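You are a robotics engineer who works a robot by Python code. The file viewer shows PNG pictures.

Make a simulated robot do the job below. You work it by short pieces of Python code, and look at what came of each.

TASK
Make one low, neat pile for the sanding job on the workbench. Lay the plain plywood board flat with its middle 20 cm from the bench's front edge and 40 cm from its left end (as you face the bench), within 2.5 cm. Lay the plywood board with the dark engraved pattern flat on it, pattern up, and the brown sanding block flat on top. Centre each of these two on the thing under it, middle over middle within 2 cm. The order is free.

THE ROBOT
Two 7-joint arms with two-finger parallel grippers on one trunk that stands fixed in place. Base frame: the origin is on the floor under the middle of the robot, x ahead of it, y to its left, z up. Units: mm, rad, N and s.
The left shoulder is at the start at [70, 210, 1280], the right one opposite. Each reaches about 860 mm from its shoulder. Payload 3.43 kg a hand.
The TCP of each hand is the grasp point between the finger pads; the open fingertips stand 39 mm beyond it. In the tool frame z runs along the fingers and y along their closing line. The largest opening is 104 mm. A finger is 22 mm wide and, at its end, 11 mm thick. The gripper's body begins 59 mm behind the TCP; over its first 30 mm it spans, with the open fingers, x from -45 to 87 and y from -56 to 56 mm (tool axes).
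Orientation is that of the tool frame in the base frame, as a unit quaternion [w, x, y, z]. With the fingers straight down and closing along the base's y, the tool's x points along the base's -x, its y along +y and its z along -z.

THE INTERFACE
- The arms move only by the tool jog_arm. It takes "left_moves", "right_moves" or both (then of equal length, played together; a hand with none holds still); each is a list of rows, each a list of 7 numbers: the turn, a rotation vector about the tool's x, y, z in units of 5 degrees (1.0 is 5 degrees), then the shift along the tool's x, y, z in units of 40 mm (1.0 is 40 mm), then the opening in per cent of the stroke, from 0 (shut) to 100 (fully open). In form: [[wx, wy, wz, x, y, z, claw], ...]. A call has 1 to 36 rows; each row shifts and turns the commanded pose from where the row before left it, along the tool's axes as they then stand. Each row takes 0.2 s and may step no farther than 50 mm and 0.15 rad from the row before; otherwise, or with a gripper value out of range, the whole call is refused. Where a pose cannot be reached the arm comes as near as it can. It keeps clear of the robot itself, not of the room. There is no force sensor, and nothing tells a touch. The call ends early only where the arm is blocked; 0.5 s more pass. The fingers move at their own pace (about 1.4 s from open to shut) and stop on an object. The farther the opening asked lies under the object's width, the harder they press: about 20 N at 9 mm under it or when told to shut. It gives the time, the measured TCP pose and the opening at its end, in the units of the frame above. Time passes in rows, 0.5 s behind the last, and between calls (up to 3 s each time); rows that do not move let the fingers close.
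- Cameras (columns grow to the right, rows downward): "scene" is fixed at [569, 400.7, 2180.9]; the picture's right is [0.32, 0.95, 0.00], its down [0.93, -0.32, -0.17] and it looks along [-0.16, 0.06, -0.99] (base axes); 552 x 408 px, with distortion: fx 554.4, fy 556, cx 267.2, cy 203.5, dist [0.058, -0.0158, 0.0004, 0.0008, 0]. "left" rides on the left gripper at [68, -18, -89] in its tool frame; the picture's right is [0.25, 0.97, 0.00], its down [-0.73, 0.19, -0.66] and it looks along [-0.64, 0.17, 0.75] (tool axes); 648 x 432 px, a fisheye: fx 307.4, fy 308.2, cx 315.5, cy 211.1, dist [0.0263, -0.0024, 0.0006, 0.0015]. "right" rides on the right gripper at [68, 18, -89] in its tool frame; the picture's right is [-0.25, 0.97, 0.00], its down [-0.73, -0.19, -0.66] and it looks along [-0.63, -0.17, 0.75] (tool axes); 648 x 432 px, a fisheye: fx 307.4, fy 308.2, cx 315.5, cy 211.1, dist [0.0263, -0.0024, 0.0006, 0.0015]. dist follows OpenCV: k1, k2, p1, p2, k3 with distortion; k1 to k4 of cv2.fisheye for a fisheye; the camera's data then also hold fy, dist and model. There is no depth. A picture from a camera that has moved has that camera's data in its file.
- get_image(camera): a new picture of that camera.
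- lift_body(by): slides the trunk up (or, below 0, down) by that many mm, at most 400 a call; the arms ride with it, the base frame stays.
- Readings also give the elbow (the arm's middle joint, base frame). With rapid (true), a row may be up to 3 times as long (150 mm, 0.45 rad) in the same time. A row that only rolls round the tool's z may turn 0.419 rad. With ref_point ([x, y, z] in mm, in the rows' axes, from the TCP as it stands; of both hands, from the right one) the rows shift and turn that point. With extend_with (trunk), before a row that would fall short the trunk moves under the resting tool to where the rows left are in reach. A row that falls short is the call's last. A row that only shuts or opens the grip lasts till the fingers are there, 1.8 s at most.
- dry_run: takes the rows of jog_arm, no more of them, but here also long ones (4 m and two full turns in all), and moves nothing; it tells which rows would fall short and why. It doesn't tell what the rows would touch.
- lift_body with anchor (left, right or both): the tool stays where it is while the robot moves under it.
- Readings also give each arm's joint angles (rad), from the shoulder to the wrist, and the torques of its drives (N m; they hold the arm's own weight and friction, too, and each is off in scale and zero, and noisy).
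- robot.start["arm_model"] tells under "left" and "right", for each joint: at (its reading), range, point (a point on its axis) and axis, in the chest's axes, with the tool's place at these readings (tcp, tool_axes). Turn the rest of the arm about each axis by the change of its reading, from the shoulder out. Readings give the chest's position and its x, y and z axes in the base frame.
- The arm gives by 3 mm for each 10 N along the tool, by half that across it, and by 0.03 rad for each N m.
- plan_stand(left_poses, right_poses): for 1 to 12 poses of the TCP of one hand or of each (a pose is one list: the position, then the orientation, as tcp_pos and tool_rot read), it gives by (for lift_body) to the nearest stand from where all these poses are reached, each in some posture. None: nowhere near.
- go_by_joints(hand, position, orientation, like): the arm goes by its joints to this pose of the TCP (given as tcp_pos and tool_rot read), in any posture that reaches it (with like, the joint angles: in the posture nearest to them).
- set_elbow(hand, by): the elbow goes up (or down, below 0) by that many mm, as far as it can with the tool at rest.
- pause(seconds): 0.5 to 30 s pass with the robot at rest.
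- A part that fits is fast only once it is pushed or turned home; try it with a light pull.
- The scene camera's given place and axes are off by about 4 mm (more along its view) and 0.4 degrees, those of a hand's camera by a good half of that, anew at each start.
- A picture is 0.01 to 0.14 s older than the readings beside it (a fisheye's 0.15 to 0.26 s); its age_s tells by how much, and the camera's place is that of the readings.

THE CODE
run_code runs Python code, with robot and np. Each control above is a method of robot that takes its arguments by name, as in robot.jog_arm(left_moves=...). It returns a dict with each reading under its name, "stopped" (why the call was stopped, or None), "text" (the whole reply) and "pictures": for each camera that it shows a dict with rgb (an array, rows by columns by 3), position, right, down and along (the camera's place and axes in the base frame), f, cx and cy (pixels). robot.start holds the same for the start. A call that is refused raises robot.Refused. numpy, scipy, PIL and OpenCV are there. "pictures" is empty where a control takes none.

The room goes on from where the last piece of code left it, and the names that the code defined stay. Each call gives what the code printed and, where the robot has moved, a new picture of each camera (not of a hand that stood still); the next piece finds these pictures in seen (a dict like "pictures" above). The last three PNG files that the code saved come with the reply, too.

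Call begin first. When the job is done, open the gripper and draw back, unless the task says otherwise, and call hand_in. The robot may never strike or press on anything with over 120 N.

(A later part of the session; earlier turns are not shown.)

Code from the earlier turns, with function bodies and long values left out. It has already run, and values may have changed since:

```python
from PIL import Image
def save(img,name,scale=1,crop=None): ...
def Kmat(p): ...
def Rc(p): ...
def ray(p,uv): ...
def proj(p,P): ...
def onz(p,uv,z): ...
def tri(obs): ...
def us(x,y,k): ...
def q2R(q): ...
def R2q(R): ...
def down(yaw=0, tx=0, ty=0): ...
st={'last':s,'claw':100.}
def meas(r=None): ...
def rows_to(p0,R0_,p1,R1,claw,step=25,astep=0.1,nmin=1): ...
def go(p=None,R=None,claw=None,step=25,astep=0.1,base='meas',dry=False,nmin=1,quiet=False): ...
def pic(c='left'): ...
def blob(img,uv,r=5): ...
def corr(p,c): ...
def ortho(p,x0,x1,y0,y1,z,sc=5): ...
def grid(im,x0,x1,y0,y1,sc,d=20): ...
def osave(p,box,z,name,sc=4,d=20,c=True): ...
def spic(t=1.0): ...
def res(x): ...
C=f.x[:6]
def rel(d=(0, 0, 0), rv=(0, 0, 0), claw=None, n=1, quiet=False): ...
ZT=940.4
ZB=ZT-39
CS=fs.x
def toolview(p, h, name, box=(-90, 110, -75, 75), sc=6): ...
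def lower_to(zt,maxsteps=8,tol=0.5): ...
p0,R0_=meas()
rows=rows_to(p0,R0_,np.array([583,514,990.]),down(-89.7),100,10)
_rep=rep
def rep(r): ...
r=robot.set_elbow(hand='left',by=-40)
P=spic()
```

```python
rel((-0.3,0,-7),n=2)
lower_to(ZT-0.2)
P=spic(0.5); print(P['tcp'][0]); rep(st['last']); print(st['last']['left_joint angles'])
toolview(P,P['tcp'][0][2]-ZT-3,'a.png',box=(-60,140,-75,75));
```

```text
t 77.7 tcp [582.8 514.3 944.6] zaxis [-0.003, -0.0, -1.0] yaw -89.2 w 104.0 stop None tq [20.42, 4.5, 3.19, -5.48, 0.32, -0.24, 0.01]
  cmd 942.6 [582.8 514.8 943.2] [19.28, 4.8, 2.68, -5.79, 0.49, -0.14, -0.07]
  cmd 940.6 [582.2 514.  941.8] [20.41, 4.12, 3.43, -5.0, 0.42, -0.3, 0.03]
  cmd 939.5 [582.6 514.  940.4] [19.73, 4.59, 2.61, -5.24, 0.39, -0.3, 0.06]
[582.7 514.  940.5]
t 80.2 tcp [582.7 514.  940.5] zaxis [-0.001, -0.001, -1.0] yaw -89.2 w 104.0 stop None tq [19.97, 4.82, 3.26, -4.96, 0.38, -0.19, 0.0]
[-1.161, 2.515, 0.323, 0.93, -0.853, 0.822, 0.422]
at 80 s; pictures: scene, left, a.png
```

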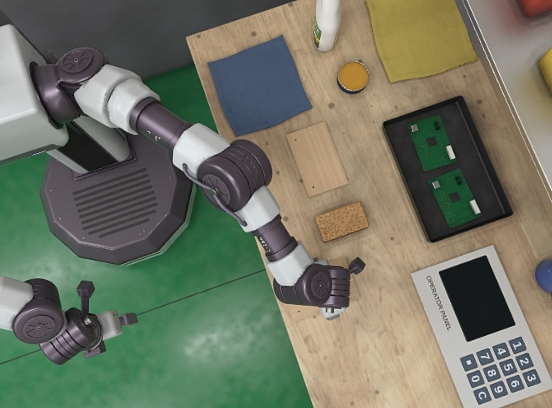

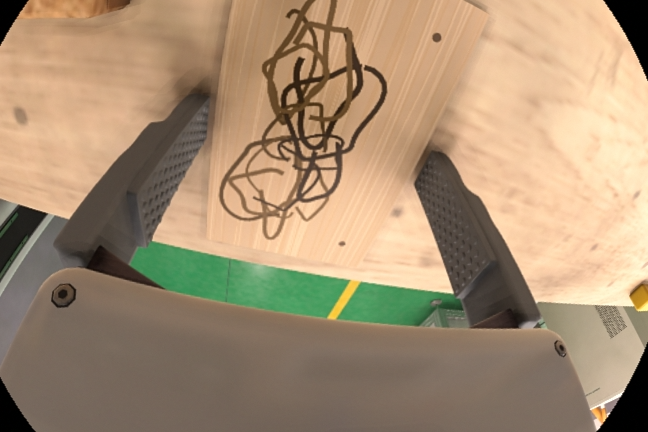

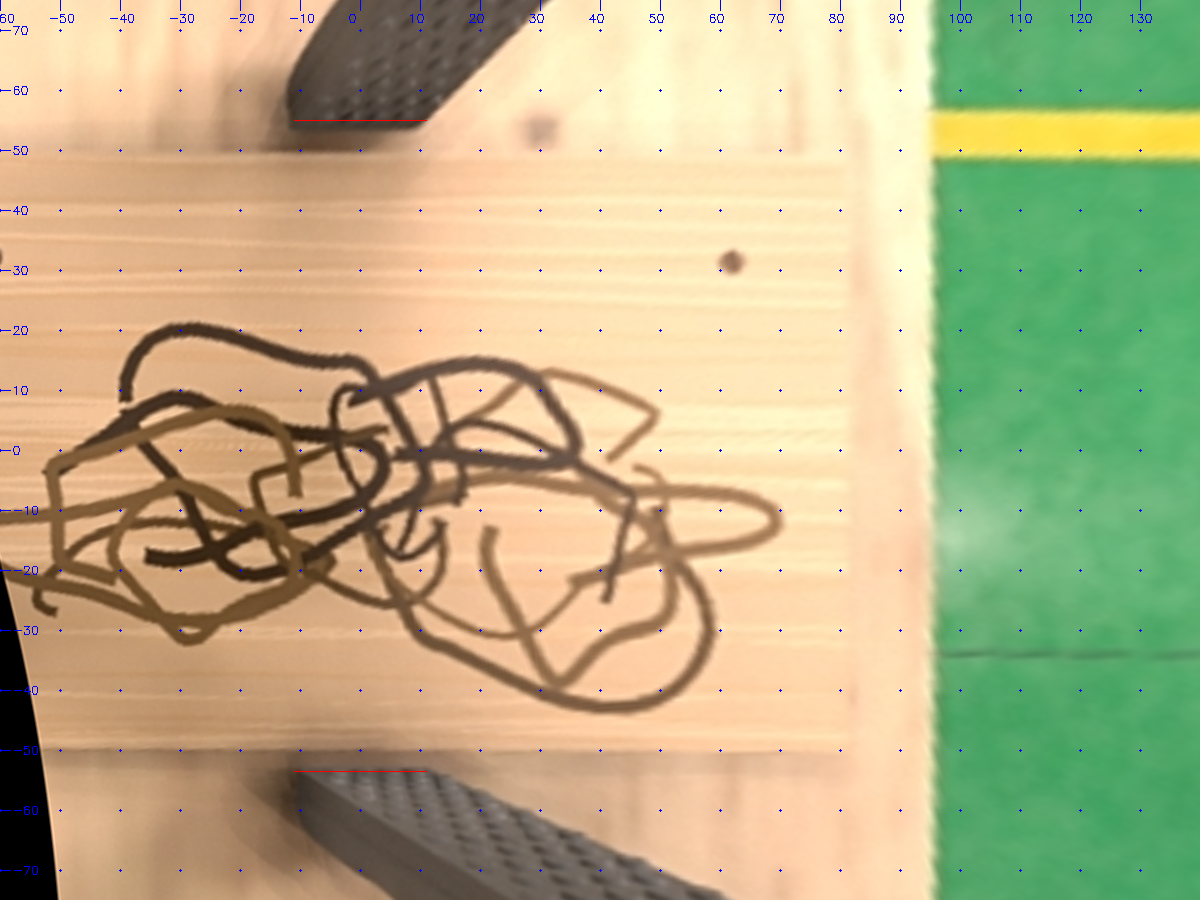

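```python
rel((0,0,-1))
rel(claw=85)
r=robot.pause(seconds=0.7); st['last']=r; rep(r)
PA=pic()
rel((0,0,12),n=4)
P=spic(0.7); rep(st['last'])
a=toolview(PA,-3,'a.png',box=(-60,140,-75,75),sc=4); b=toolview(P,-3,'b.png',box=(-60,140,-75,75),sc=4)
```

```text
t 80.6 tcp [583.3 513.8 940.5] zaxis [-0.001, -0.001, -1.0] yaw -89.4 w 104.0 stop None tq [19.94, 4.68, 2.77, -4.94, 0.4, -0.2, -0.01]
t 81.4 tcp [584.  515.2 938.3] zaxis [-0.003, -0.0, -1.0] yaw -89.4 w 98.1 stop None tq [19.45, 4.88, 2.96, -5.11, 0.27, -0.21, -0.03]
t 82.1 tcp [584.  515.2 938.3] zaxis [-0.003, -0.0, -1.0] yaw -89.4 w 98.1 stop None tq [19.72, 4.69, 3.5, -5.39, 0.37, -0.15, 0.03]
t 83.3 tcp [583.3 514.7 952.6] zaxis [-0.001, -0.001, -1.0] yaw -89.4 w 98.1 stop None tq [20.01, 5.59, 2.77, -5.18, 0.26, -0.1, -0.03]
t 84.0 tcp [583.4 514.6 952.4] zaxis [-0.003, -0.0, -1.0] yaw -89.4 w 98.1 stop None tq [19.65, 4.67, 2.81, -5.55, 0.37, -0.15, 0.01]
at 84 s; pictures: scene, left, a.png, b.png
```

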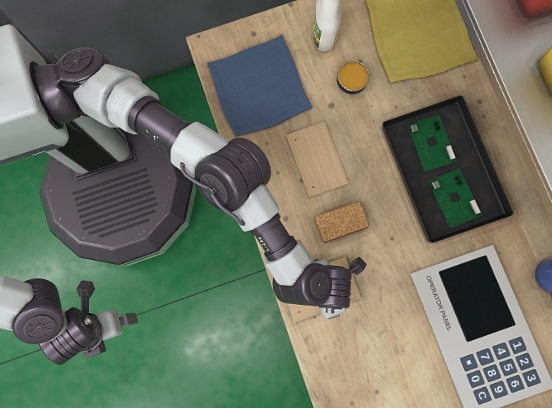

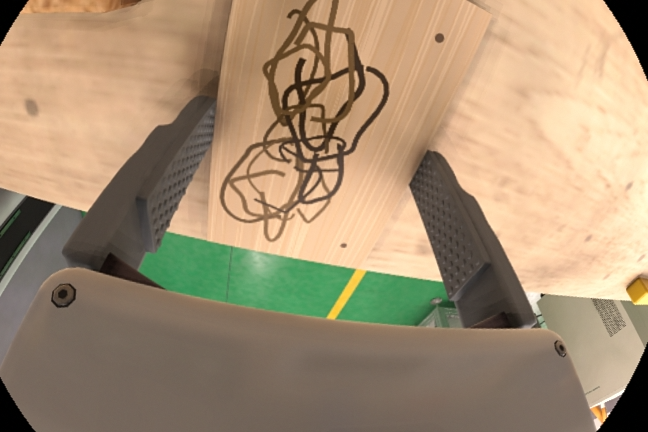

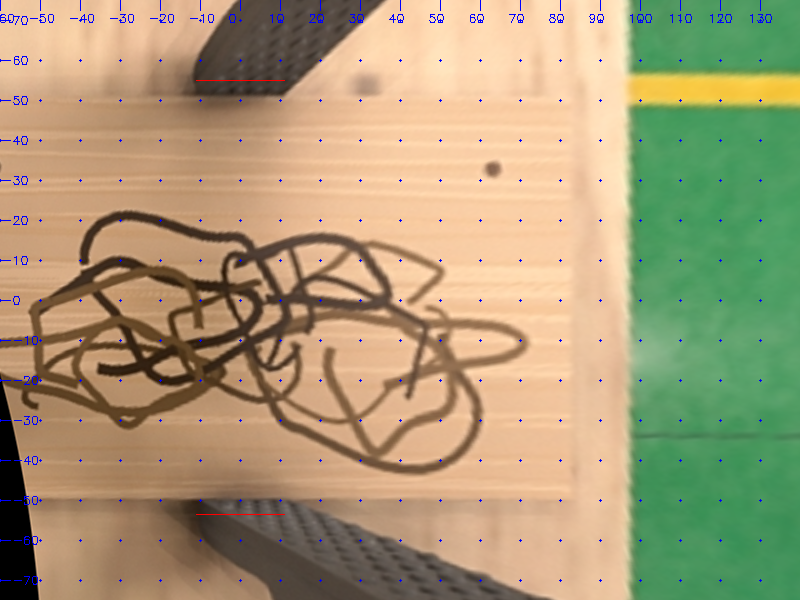

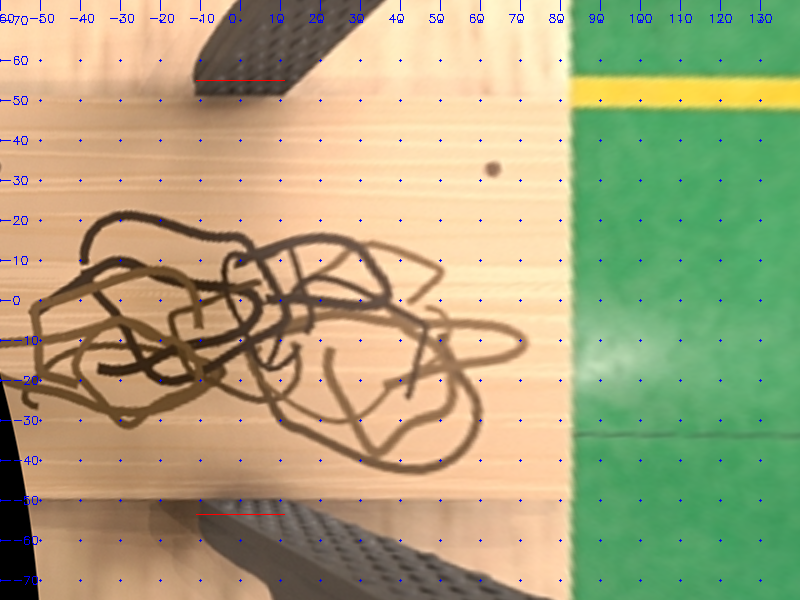

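```python
def path_dry(pts):
    p0,R0_=meas(); rows=[]
    for p,R in pts:
        p=np.array(p,float); rows+=rows_to(p0,R0_,p,R,st['claw'],50,0.25); p0,R0_=p,R
    t=robot.dry_run(left_moves=rows)['text']; print(t); return 'every row' in t
pts=[([583,490,960],down(-89.4)),([583,480,960],down(0.3)),([297,480,960],down(0.3)),([297,612,958],down(0.3))]
if path_dry(pts):
    for p,R in pts: go(p,R,step=14,astep=0.06)
    P=spic(0.7); print(P['tcp'][0],st['last']['left_joint angles'])
    toolview(P,-3,'a.png',box=(-60,140,-75,75),sc=5);toolview(P,P['tcp'][0][2]-ZT-3,'b.png',box=(-60,140,-75,75),sc=5)
```

```text
every row is in reach
t 84.8 tcp [581.9 488.4 959.2] zaxis [0.007, 0.001, -1.0] yaw -89.4 w 98.1 stop None tq [19.34, 5.08, 3.61, -5.4, 0.44, -0.14, 0.0]
t 90.7 tcp [583.9 480.9 959.7] zaxis [-0.006, -0.0, -1.0] yaw 0.3 w 98.1 stop None tq [20.51, 3.8, 4.49, -3.78, 0.42, -0.27, 0.05]
t 95.6 tcp [296.1 479.2 957.3] zaxis [0.0, 0.0, -1.0] yaw 0.2 w 98.1 stop None tq [5.6, 14.9, 6.87, -1.67, 0.36, -0.15, -0.06]
t 97.9 tcp [296.2 613.2 959.4] zaxis [0.004, 0.002, -1.0] yaw 0.2 w 98.1 stop None tq [4.7, 18.74, 7.75, -2.59, 0.29, -0.27, -0.06]
[296.2 613.  959.6] [0.141, 1.96, -0.492, 1.71, -1.175, 0.326, 1.658]
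at 99 s; pictures: scene, left, a.png, b.png
```

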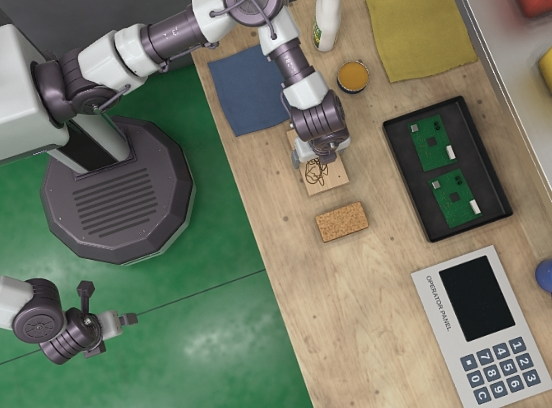

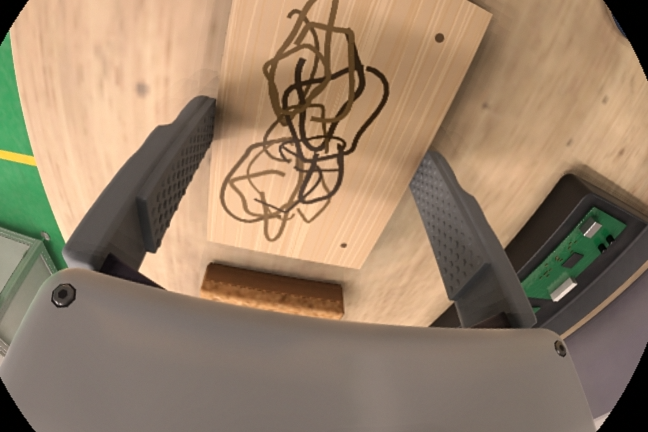

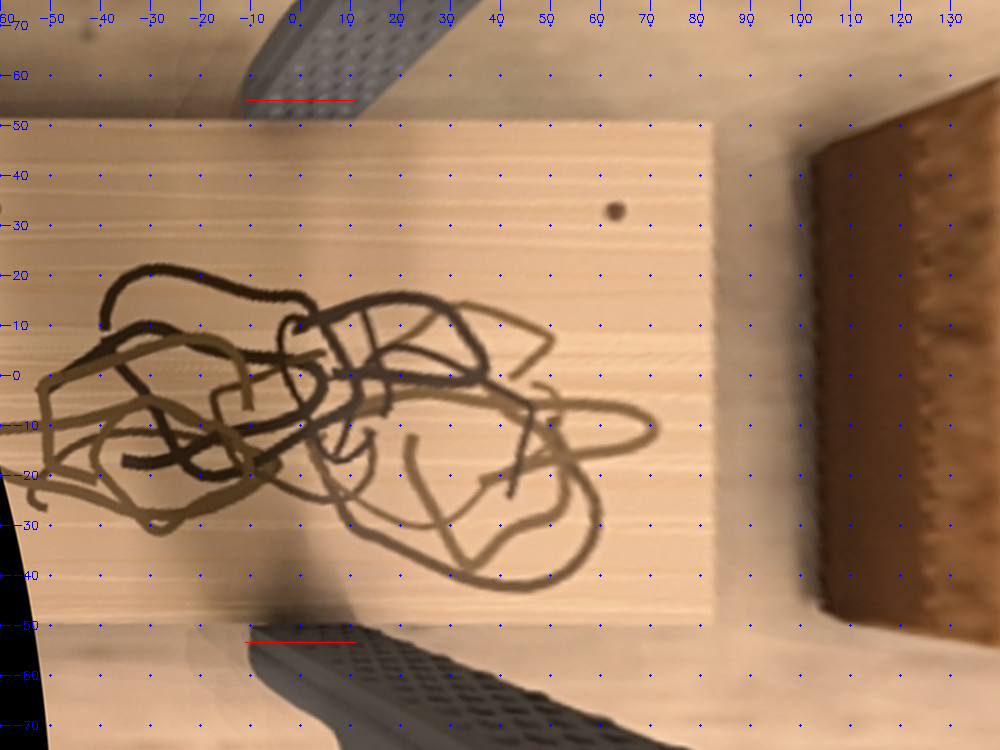

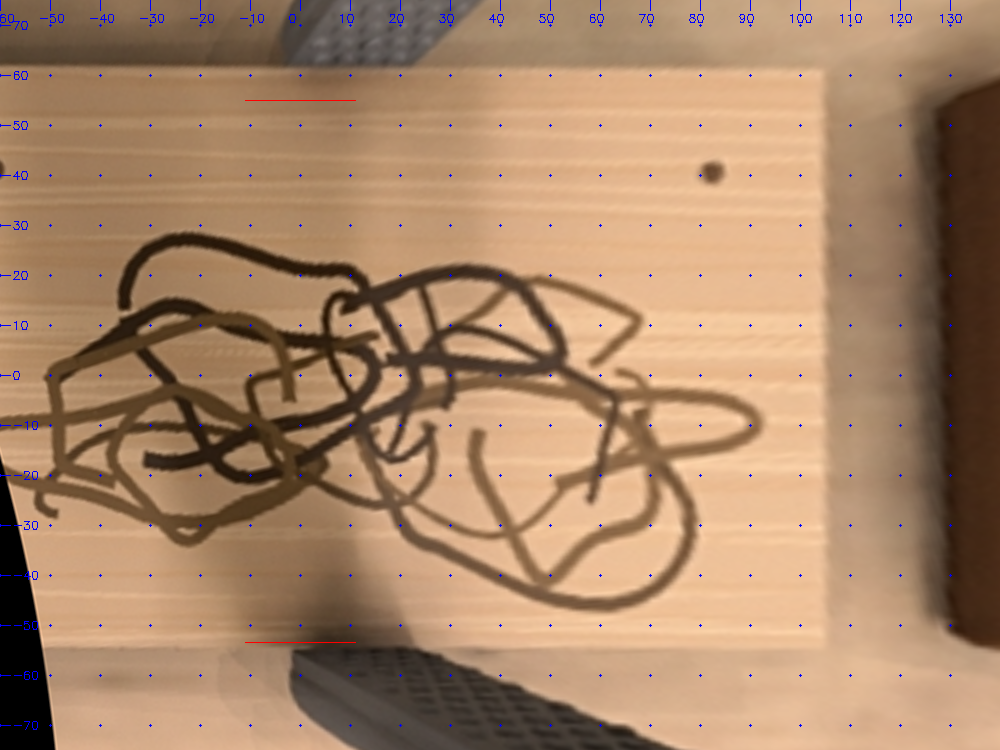

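```python
p=meas()[0]
rel((296.7-p[0],612.2-p[1],948.5-p[2]),n=4)
lower_to(ZT+2.8)
PC=spic(0.5)
rel(claw=100); r=robot.pause(seconds=0.5); st['last']=r; rep(r)
rel((0,0,15),n=3); rel((0,0,60))
PB=spic(0.5)
osave(PB,(180,520,500,720),ZB+6,'a.png',3.3)
pts=[([456,617,1020],down(-90))]
if path_dry(pts):
    go(*pts[0])
    P=spic(); S5=pic('scene')
    box=(-160,720,380,900)
    Image.fromarray(grid(ortho(corr(S5,CS),*box,ZB+6,1.6),*box,1.6,50)).save('b.png')
    osave(P,(200,560,480,720),ZB+6,'c.png',3.3)
```

```text
t 99.9 tcp [297.2 612.6 947.8] zaxis [0.004, 0.004, -1.0] yaw 0.2 w 98.1 stop None tq [5.84, 18.41, 7.14, -2.0, 0.42, -0.23, 0.03]
  cmd 945.8 [296.6 612.3 946.2] [4.69, 18.2, 7.47, -2.12, 0.37, -0.23, -0.03]
  cmd 943.8 [297.2 610.5 945.4] [4.76, 17.64, 7.43, -2.15, 0.46, -0.27, -0.04]
  cmd 942.1 [296.1 611.8 942.9] [5.36, 17.73, 7.49, -2.35, 0.35, -0.23, -0.05]
t 102.7 tcp [295.9 611.4 942.7] zaxis [0.002, 0.002, -1.0] yaw 0.2 w 103.9 stop None tq [5.59, 17.6, 7.23, -1.92, 0.39, -0.22, 0.02]
t 103.2 tcp [295.9 611.3 942.7] zaxis [0.002, 0.002, -1.0] yaw 0.2 w 103.9 stop None tq [5.42, 17.73, 7.66, -2.24, 0.32, -0.22, -0.08]
t 104.4 tcp [297.6 611.6 958.3] zaxis [0.002, 0.002, -1.0] yaw 0.2 w 103.9 stop None tq [4.79, 17.34, 7.46, -2.66, 0.3, -0.19, 0.01]
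t 105.5 tcp [ 295.5  612.  1017.6] zaxis [0.002, 0.002, -1.0] yaw 0.2 w 103.9 stop None tq [4.64, 17.44, 7.39, -2.99, 0.33, -0.17, 0.01]
every row is in reach
t 109.7 tcp [ 456.5  617.2 1020.2] zaxis [0.006, -0.003, -1.0] yaw -90.0 w 103.9 stop None tq [13.78, 12.08, 3.26, -5.71, 0.31, -0.25, 0.04]
at 111 s; pictures: scene, left, a.png, b.png, c.png
```

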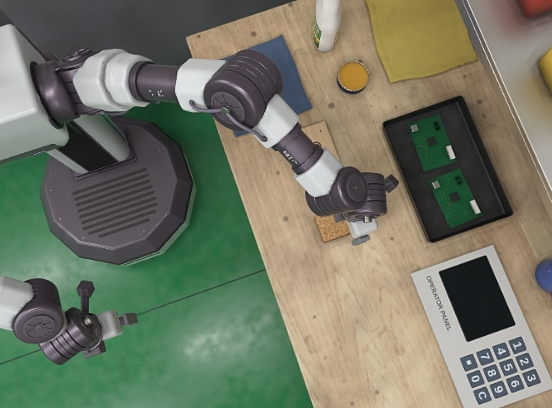

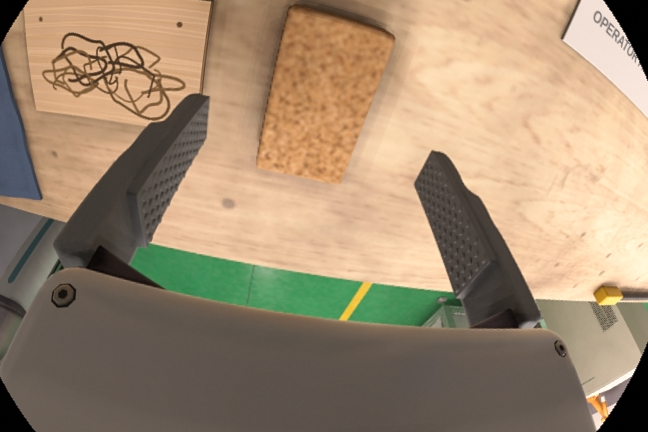

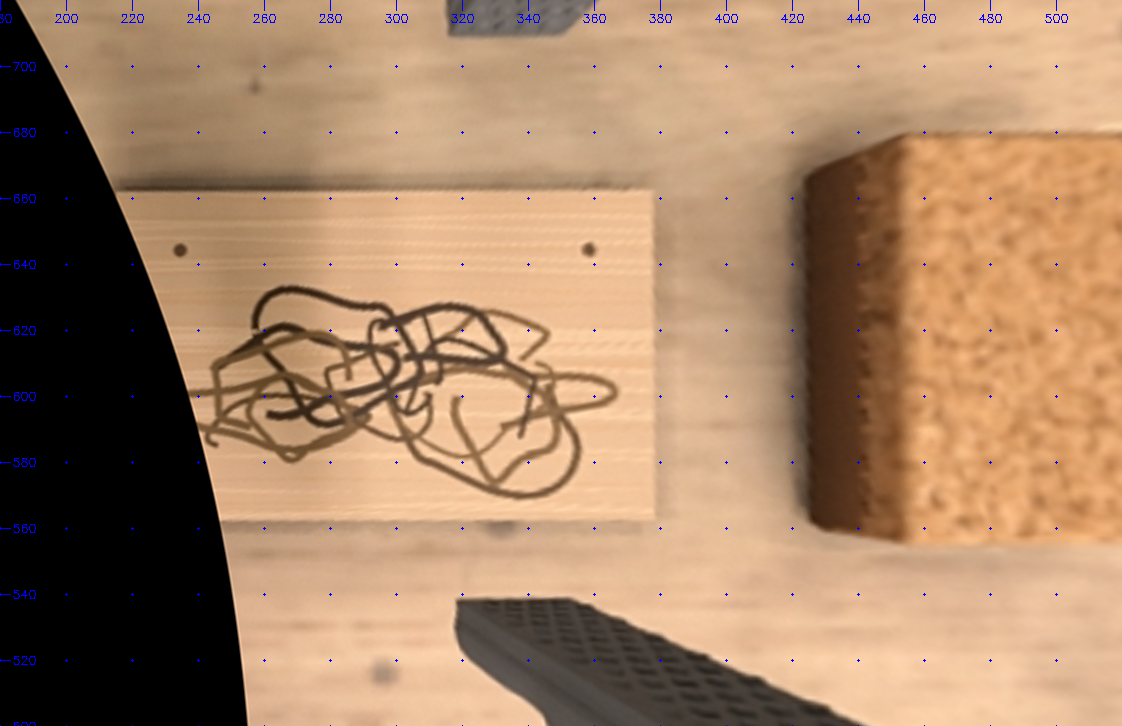

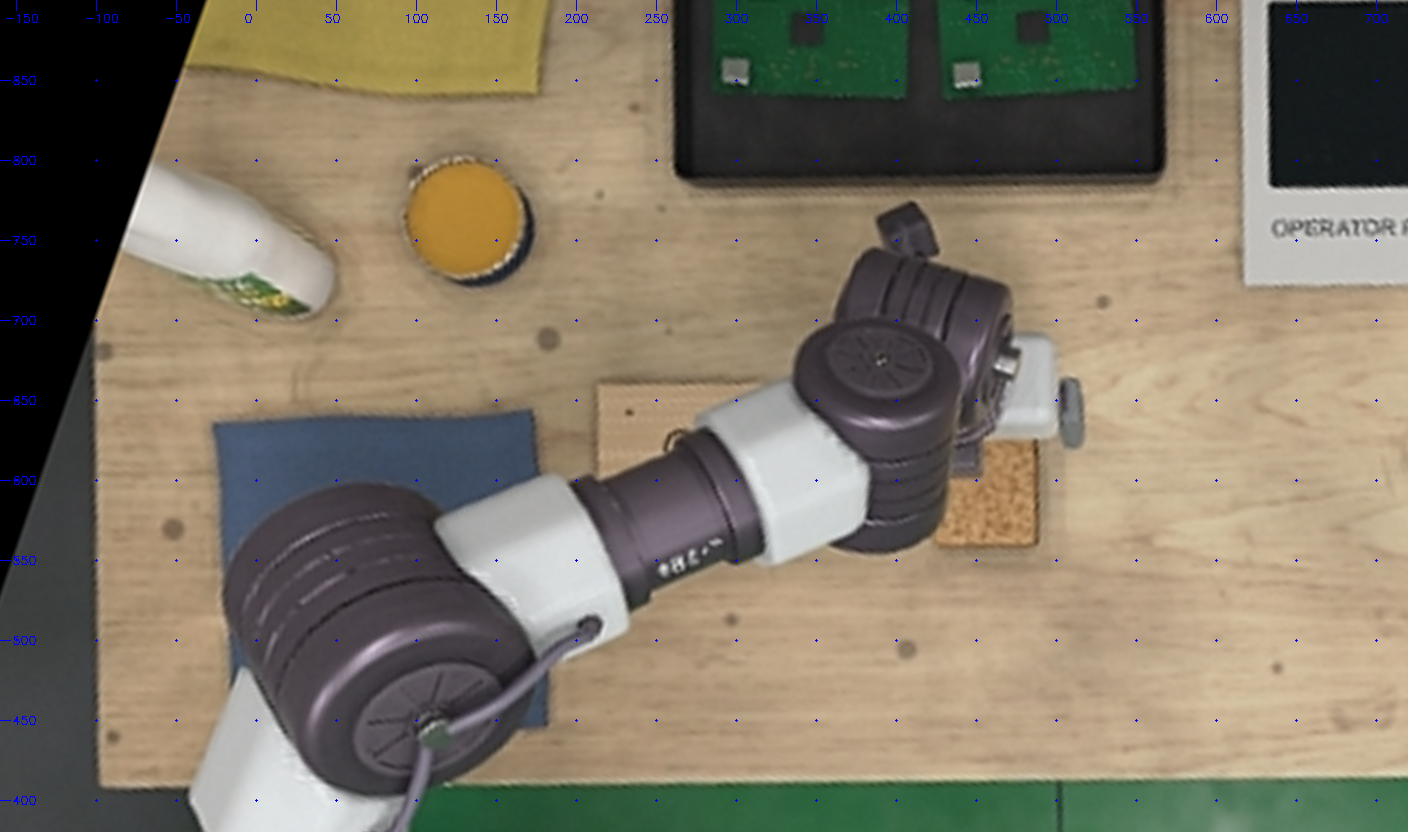

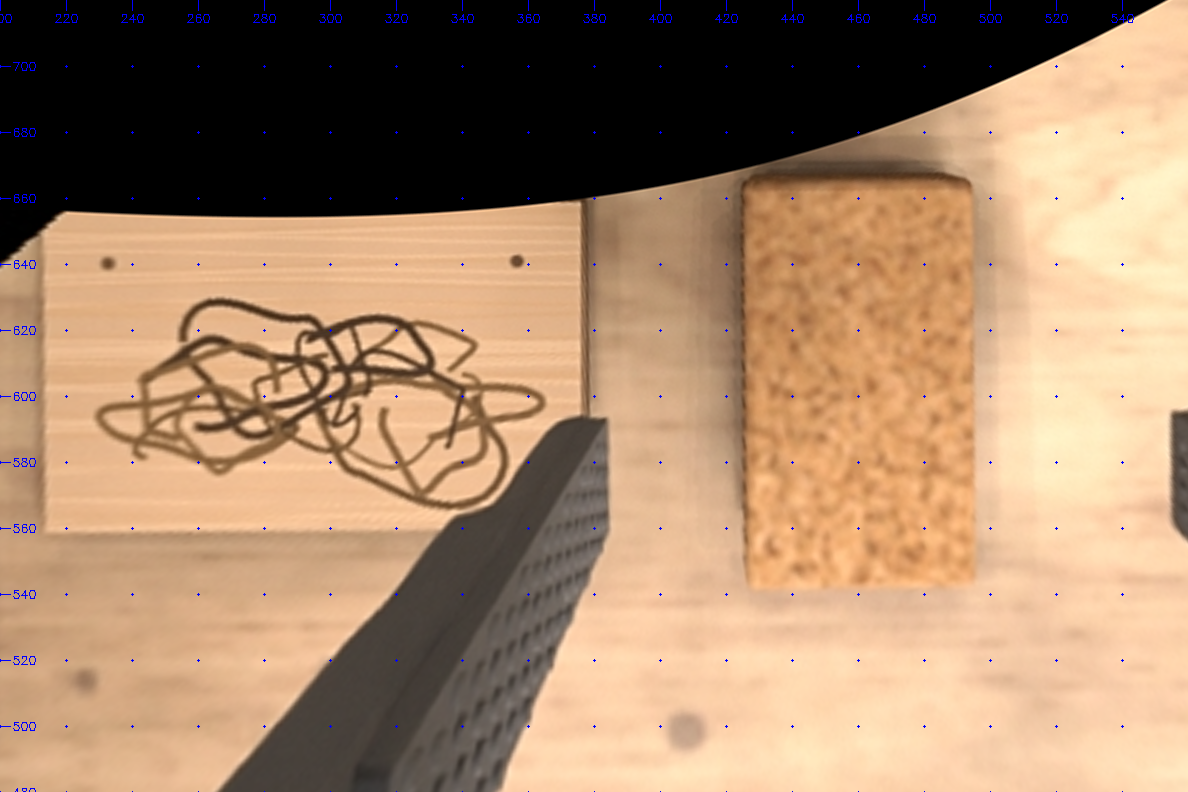

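```python
PBk=P
# block's top corners from two views (read off the flattened pictures at z=ZB+6)
for a,b in [((454,679),(425.5,665)),((454,555),(426.5,542))]:
    A=corr(PB,C);B=corr(PBk,C)
    print(tri([(A,proj(A,[*a,ZB+6])[0]),(B,proj(B,[*b,ZB+6])[0])]))
go([457,614,985],down(-89.7),claw=88,step=15)
P=spic(0.6); print(P['tcp'][0])
toolview(P,P['tcp'][0][2]-ZT-28,'a.png',box=(-70,110,-75,75),sc=5);
```

```text
(array([426.7, 667.6, 932.5]), [0.9, 1.4])
(array([427.7, 559.1, 931.7]), [0.5, 0.7])
t 111.9 tcp [457.  613.8 984. ] zaxis [-0.004, -0.001, -1.0] yaw -89.8 w 92.2 stop None tq [13.49, 11.53, 3.56, -5.31, 0.24, -0.21, -0.03]
[456.7 613.8 983.5]
at 113 s; pictures: scene, left, a.png
```

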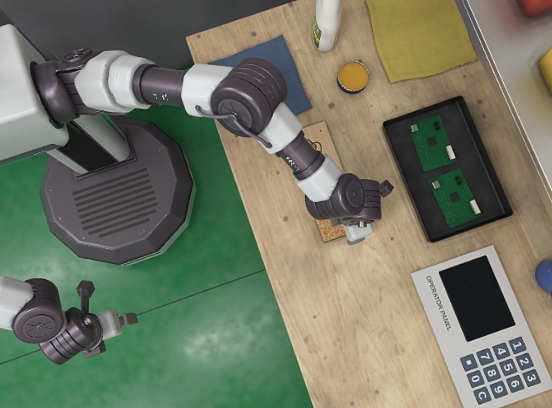

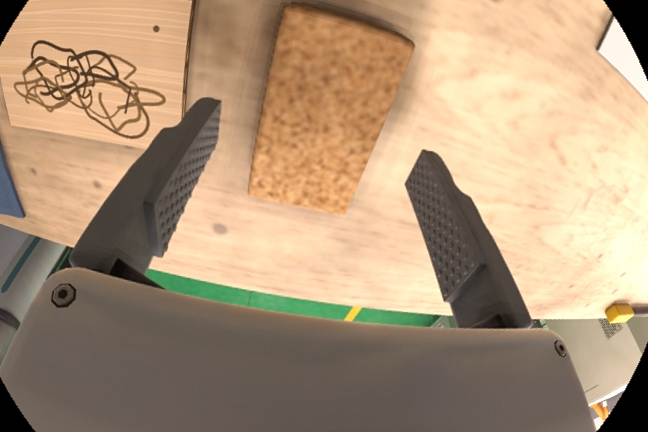

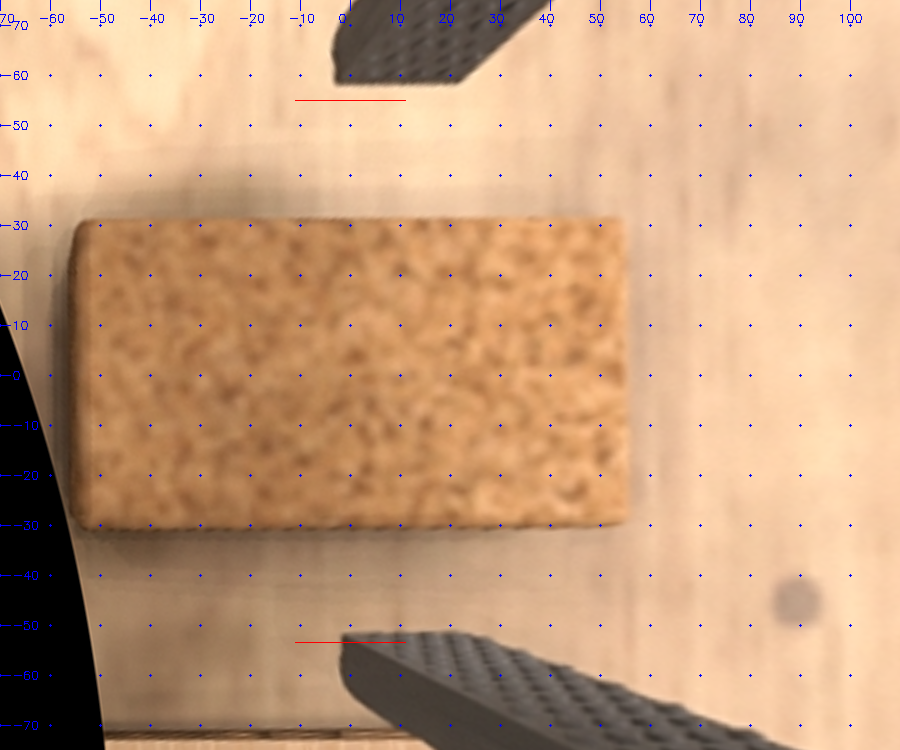

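```python
p=meas()[0]
rel((0,0,949.5-p[2]),n=4)
rel(claw=48); r=robot.pause(seconds=0.6); st['last']=r; rep(r)
zg=meas()[0][2]; PA=pic()
rel((0,0,30),n=4)
P=spic(0.6); rep(st['last'])
toolview(PA,zg-ZT-30,'a.png',box=(-70,110,-75,75),sc=4);toolview(P,zg-ZT-30,'b.png',box=(-70,110,-75,75),sc=4);
```

```text
t 113.7 tcp [457.  612.9 948.9] zaxis [-0.007, -0.001, -1.0] yaw -89.8 w 92.2 stop None tq [14.58, 10.64, 3.89, -5.08, 0.34, -0.27, 0.01]
t 114.8 tcp [457.1 612.5 949.2] zaxis [0.001, -0.001, -1.0] yaw -89.8 w 61.8 stop None tq [12.99, 10.87, 3.33, -5.21, 0.46, -0.17, -0.06]
t 115.4 tcp [457.1 612.6 949.2] zaxis [0.001, 0.001, -1.0] yaw -89.8 w 61.8 stop None tq [13.65, 10.25, 3.48, -4.69, 0.28, -0.24, -0.01]
t 116.6 tcp [459.9 614.3 980.8] zaxis [0.001, -0.001, -1.0] yaw -89.8 w 61.8 stop None tq [13.89, 12.11, 3.52, -5.59, 0.29, -0.08, -0.02]
t 117.2 tcp [459.9 614.3 980.5] zaxis [0.001, -0.001, -1.0] yaw -89.8 w 61.8 stop None tq [13.91, 11.54, 3.31, -5.25, 0.39, -0.19, 0.02]
at 117 s; pictures: scene, left, a.png, b.png
```

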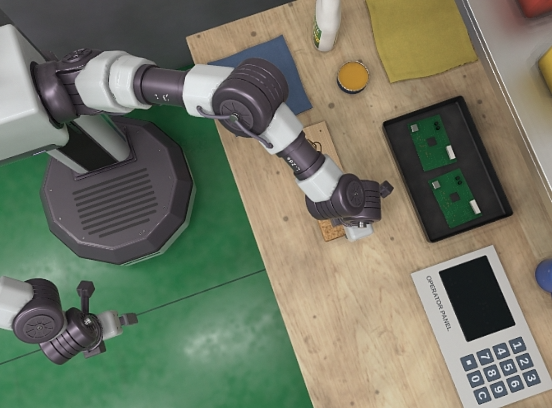

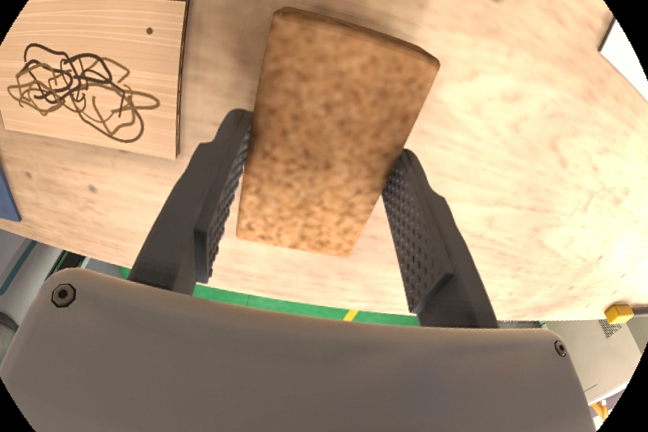

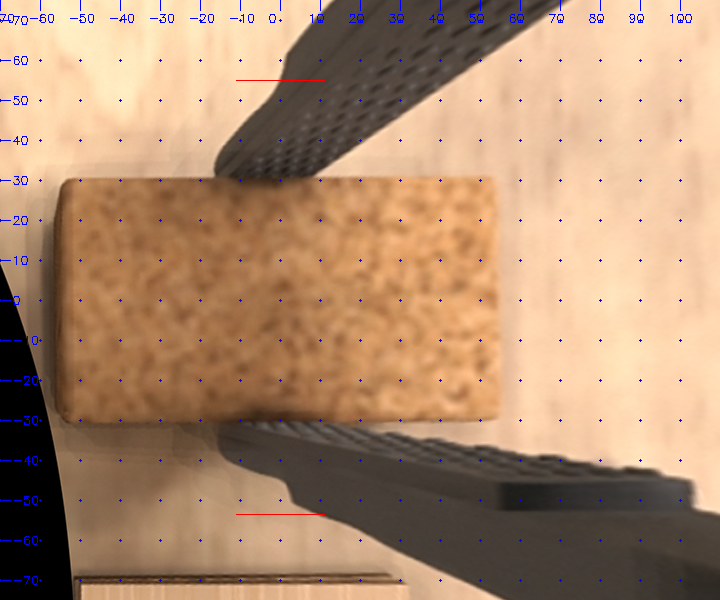

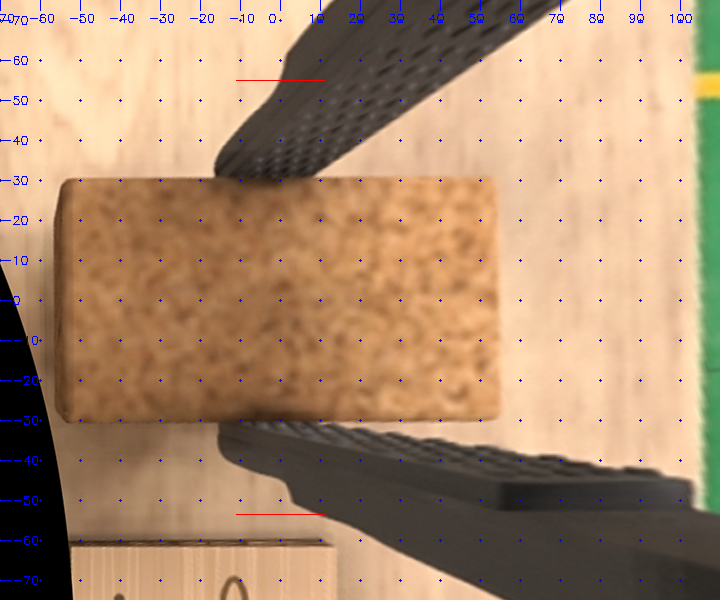

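```python
pts=[([296.5,612,980],down(0.3))]
if path_dry(pts):
    go(*pts[0],step=14,astep=0.08)
    go([296.5,612,966],down(0.3),step=6)
    P=spic(0.7); print(P['tcp'][0],zg)
    toolview(P,P['tcp'][0][2]-ZT-6,'a.png',box=(-70,130,-75,75),sc=5); toolview(P,zg-ZT-30,'b.png',box=(-70,110,-75,75),sc=4)
```

```text
every row is in reach
t 121.7 tcp [294.1 610.7 981. ] zaxis [-0.006, 0.004, -1.0] yaw 0.6 w 61.8 stop None tq [5.11, 17.27, 7.28, -2.81, 0.26, -0.05, -0.08]
t 122.7 tcp [296.2 610.8 964.3] zaxis [0.0, -0.004, -1.0] yaw -0.0 w 61.8 stop None tq [5.0, 18.44, 7.41, -2.09, 0.38, -0.25, 0.06]
[296.2 610.7 964.6] 949.2
at 123 s; pictures: scene, left, a.png, b.png
```

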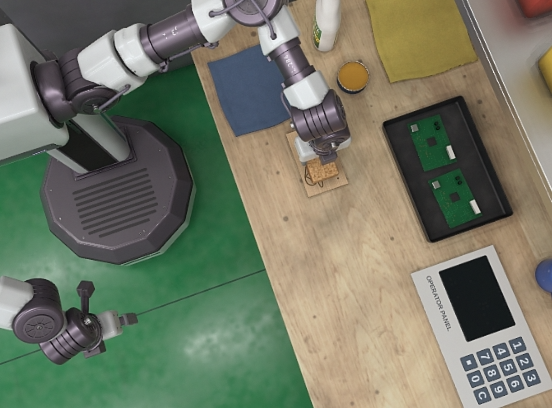

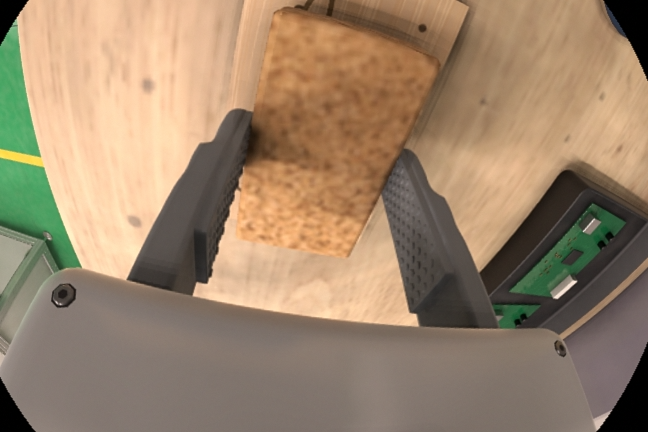

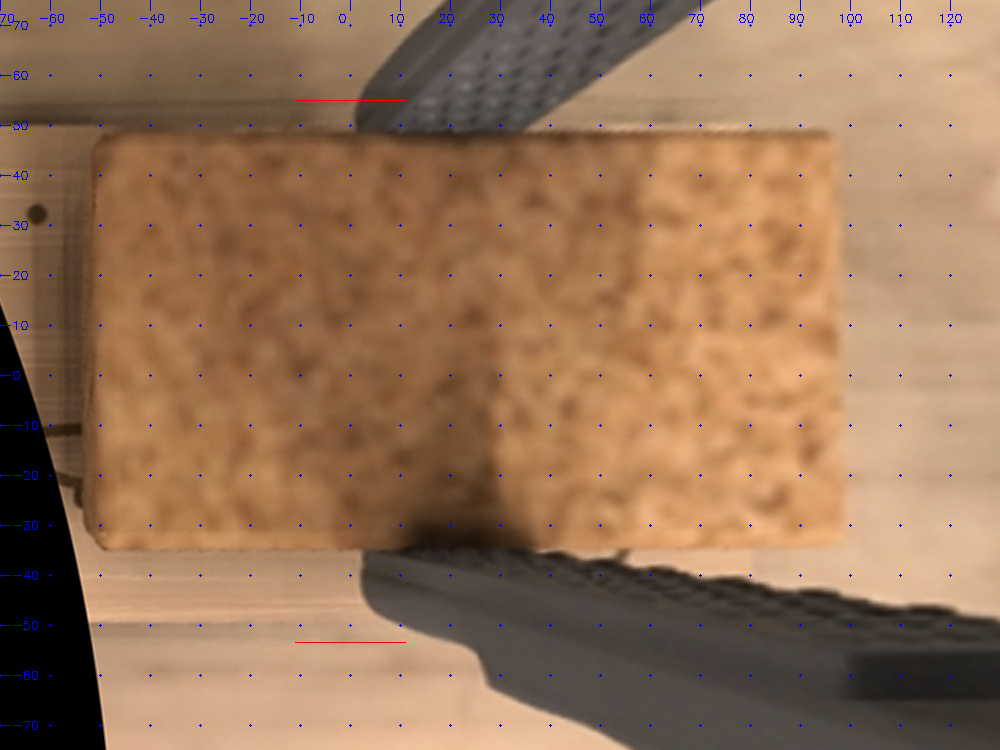

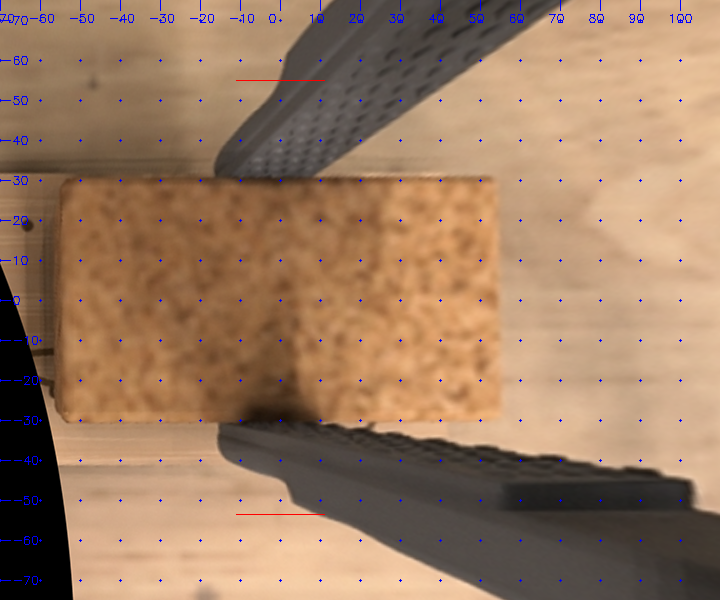

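```python
rel((0,0.3,-5),n=2)
lower_to(zg+5.6)
rel(claw=85); r=robot.pause(seconds=0.5); st['last']=r; rep(r)
rel((0,0,35),n=4); rel((0,0,50),claw=100)
PE=spic(0.6)
pts=[([330,620,1060],down(-90))]
if path_dry(pts):
    go(*pts[0]); PF=spic(0.8)
pts=[([480,300,1120],down(-45))]
if path_dry(pts):
    go(*pts[0])
r=robot.pause(seconds=2); st['last']=r
S6=pic('scene')
box=(-160,720,380,900)
Image.fromarray(grid(ortho(corr(S6,CS),*box,ZB+6,1.6),*box,1.6,50)).save('a.png')
save(PE['rgb'],'b.png',2); save(PF['rgb'],'c.png',2)
```

```text
t 124.3 tcp [297.8 612.9 960.9] zaxis [0.0, -0.004, -1.0] yaw 0.1 w 61.8 stop None tq [5.95, 17.37, 6.86, -2.5, 0.4, -0.11, -0.03]
  cmd 958.9 [297.1 611.5 958.2] [6.22, 17.69, 7.21, -2.1, 0.43, -0.24, 0.0]
  cmd 956.9 [295.8 612.9 956.9] [5.67, 18.04, 6.98, -2.22, 0.42, -0.23, 0.08]
  cmd 955.3 [296.4 612.5 955. ] [5.18, 16.42, 6.39, -1.89, 0.69, -0.29, 0.04]
t 127.2 tcp [296.8 612.2 954.4] zaxis [0.002, -0.004, -1.0] yaw 0.1 w 87.7 stop None tq [5.93, 17.85, 7.07, -2.72, 0.41, -0.18, -0.03]
t 127.7 tcp [296.8 612.4 954.4] zaxis [0.002, -0.004, -1.0] yaw 0.1 w 87.7 stop None tq [5.62, 18.33, 7.56, -2.44, 0.36, -0.19, -0.01]
t 128.9 tcp [296.3 612.9 989.3] zaxis [0.002, -0.004, -1.0] yaw 0.1 w 87.7 stop None tq [4.47, 17.73, 7.75, -2.88, 0.26, -0.11, -0.03]
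t 129.8 tcp [ 296.4  612.9 1038.2] zaxis [0.002, -0.004, -1.0] yaw 0.1 w 104.2 stop None tq [4.94, 17.01, 6.49, -3.64, 0.38, -0.22, 0.02]
every row is in reach
t 134.0 tcp [ 330.7  619.3 1061.1] zaxis [-0.004, 0.004, -1.0] yaw -90.1 w 104.2 stop None tq [7.39, 16.25, 4.47, -4.81, 0.46, -0.25, 0.0]
every row is in reach
t 138.2 tcp [ 479.3  299.2 1120.9] zaxis [0.004, 0.0, -1.0] yaw -45.2 w 104.2 stop None tq [14.34, 5.28, 5.77, -3.87, 0.47, -0.33, -0.06]
at 140 s; pictures: scene, left, a.png, b.png, c.png
```

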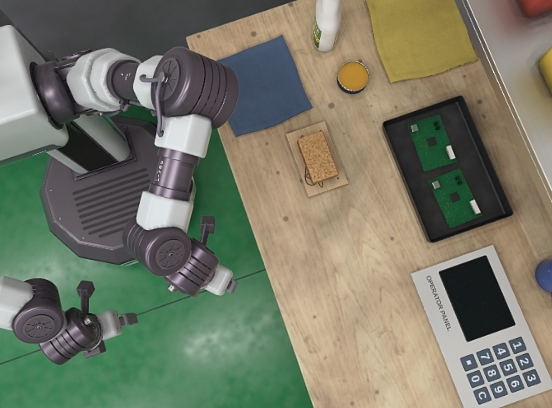

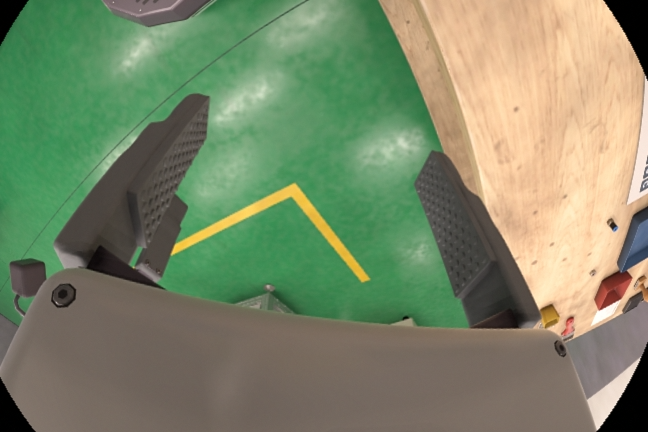

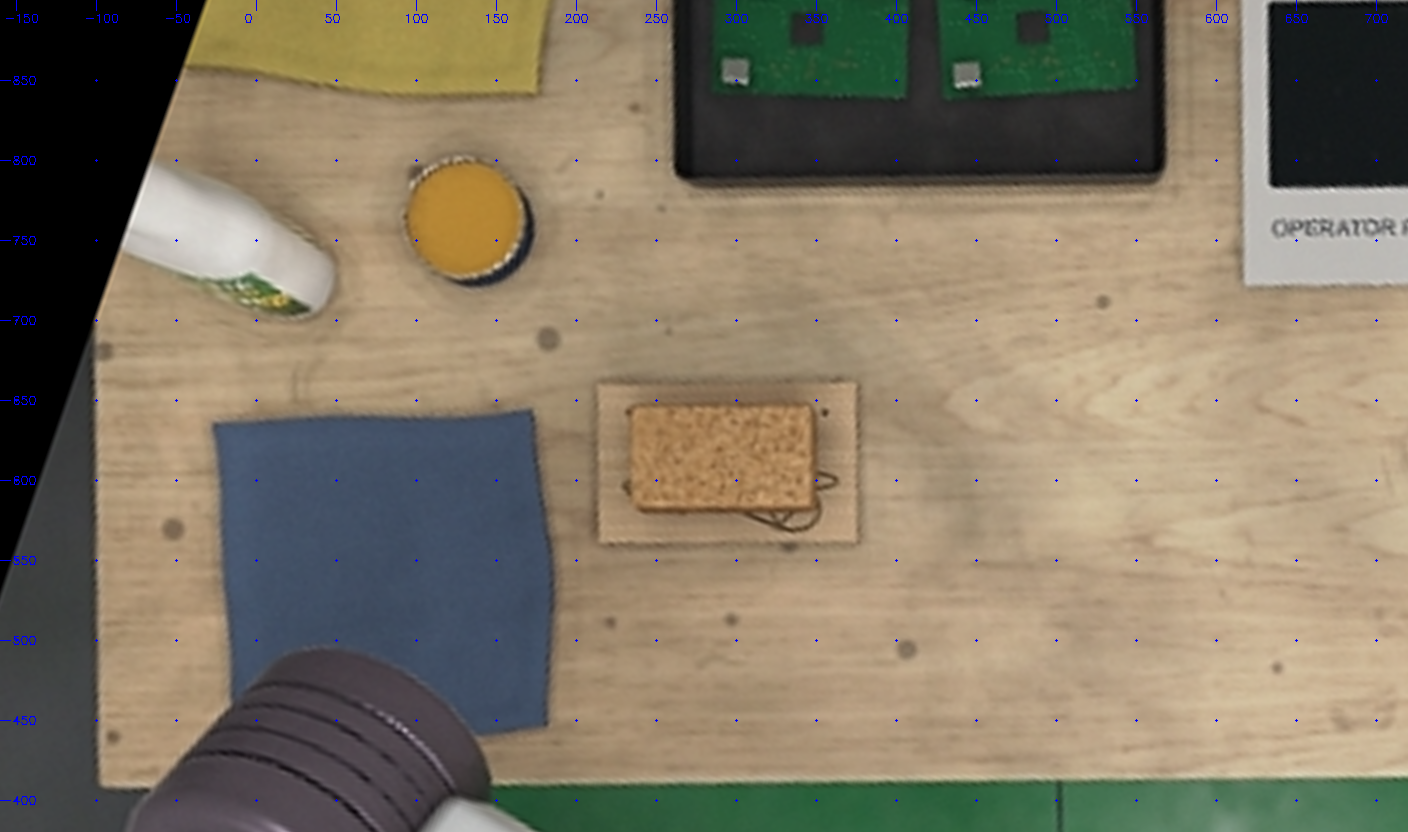

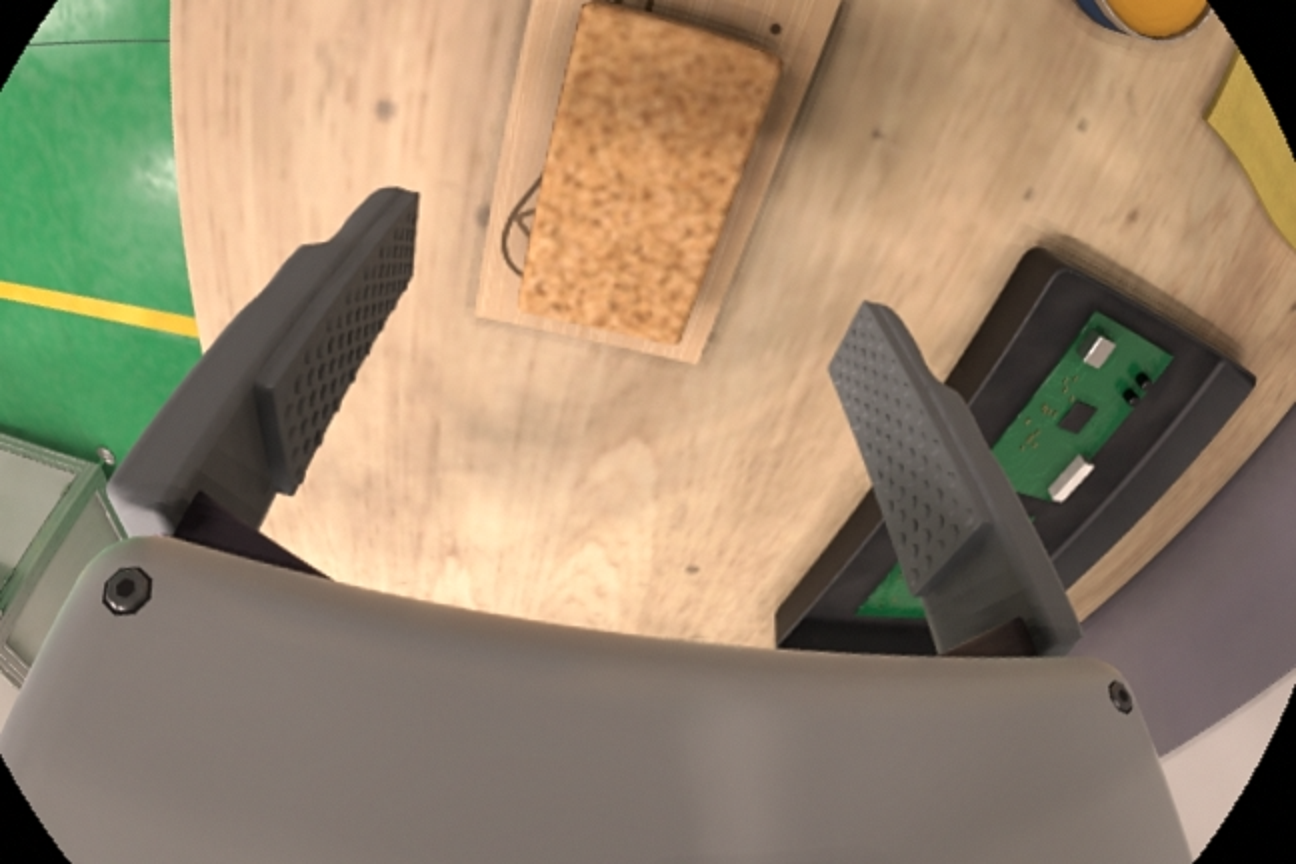

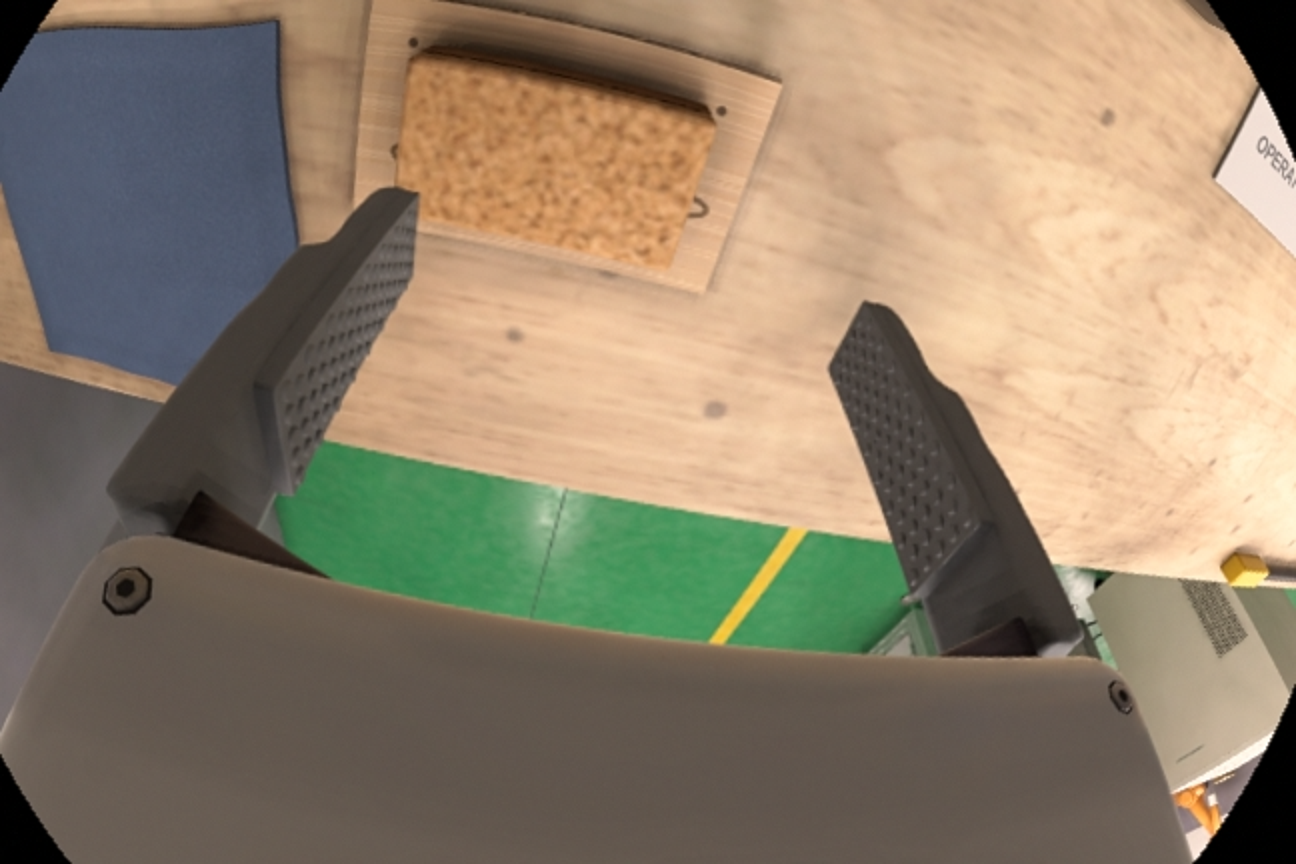

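Request:
hand_in()

```text
Handed in.
```

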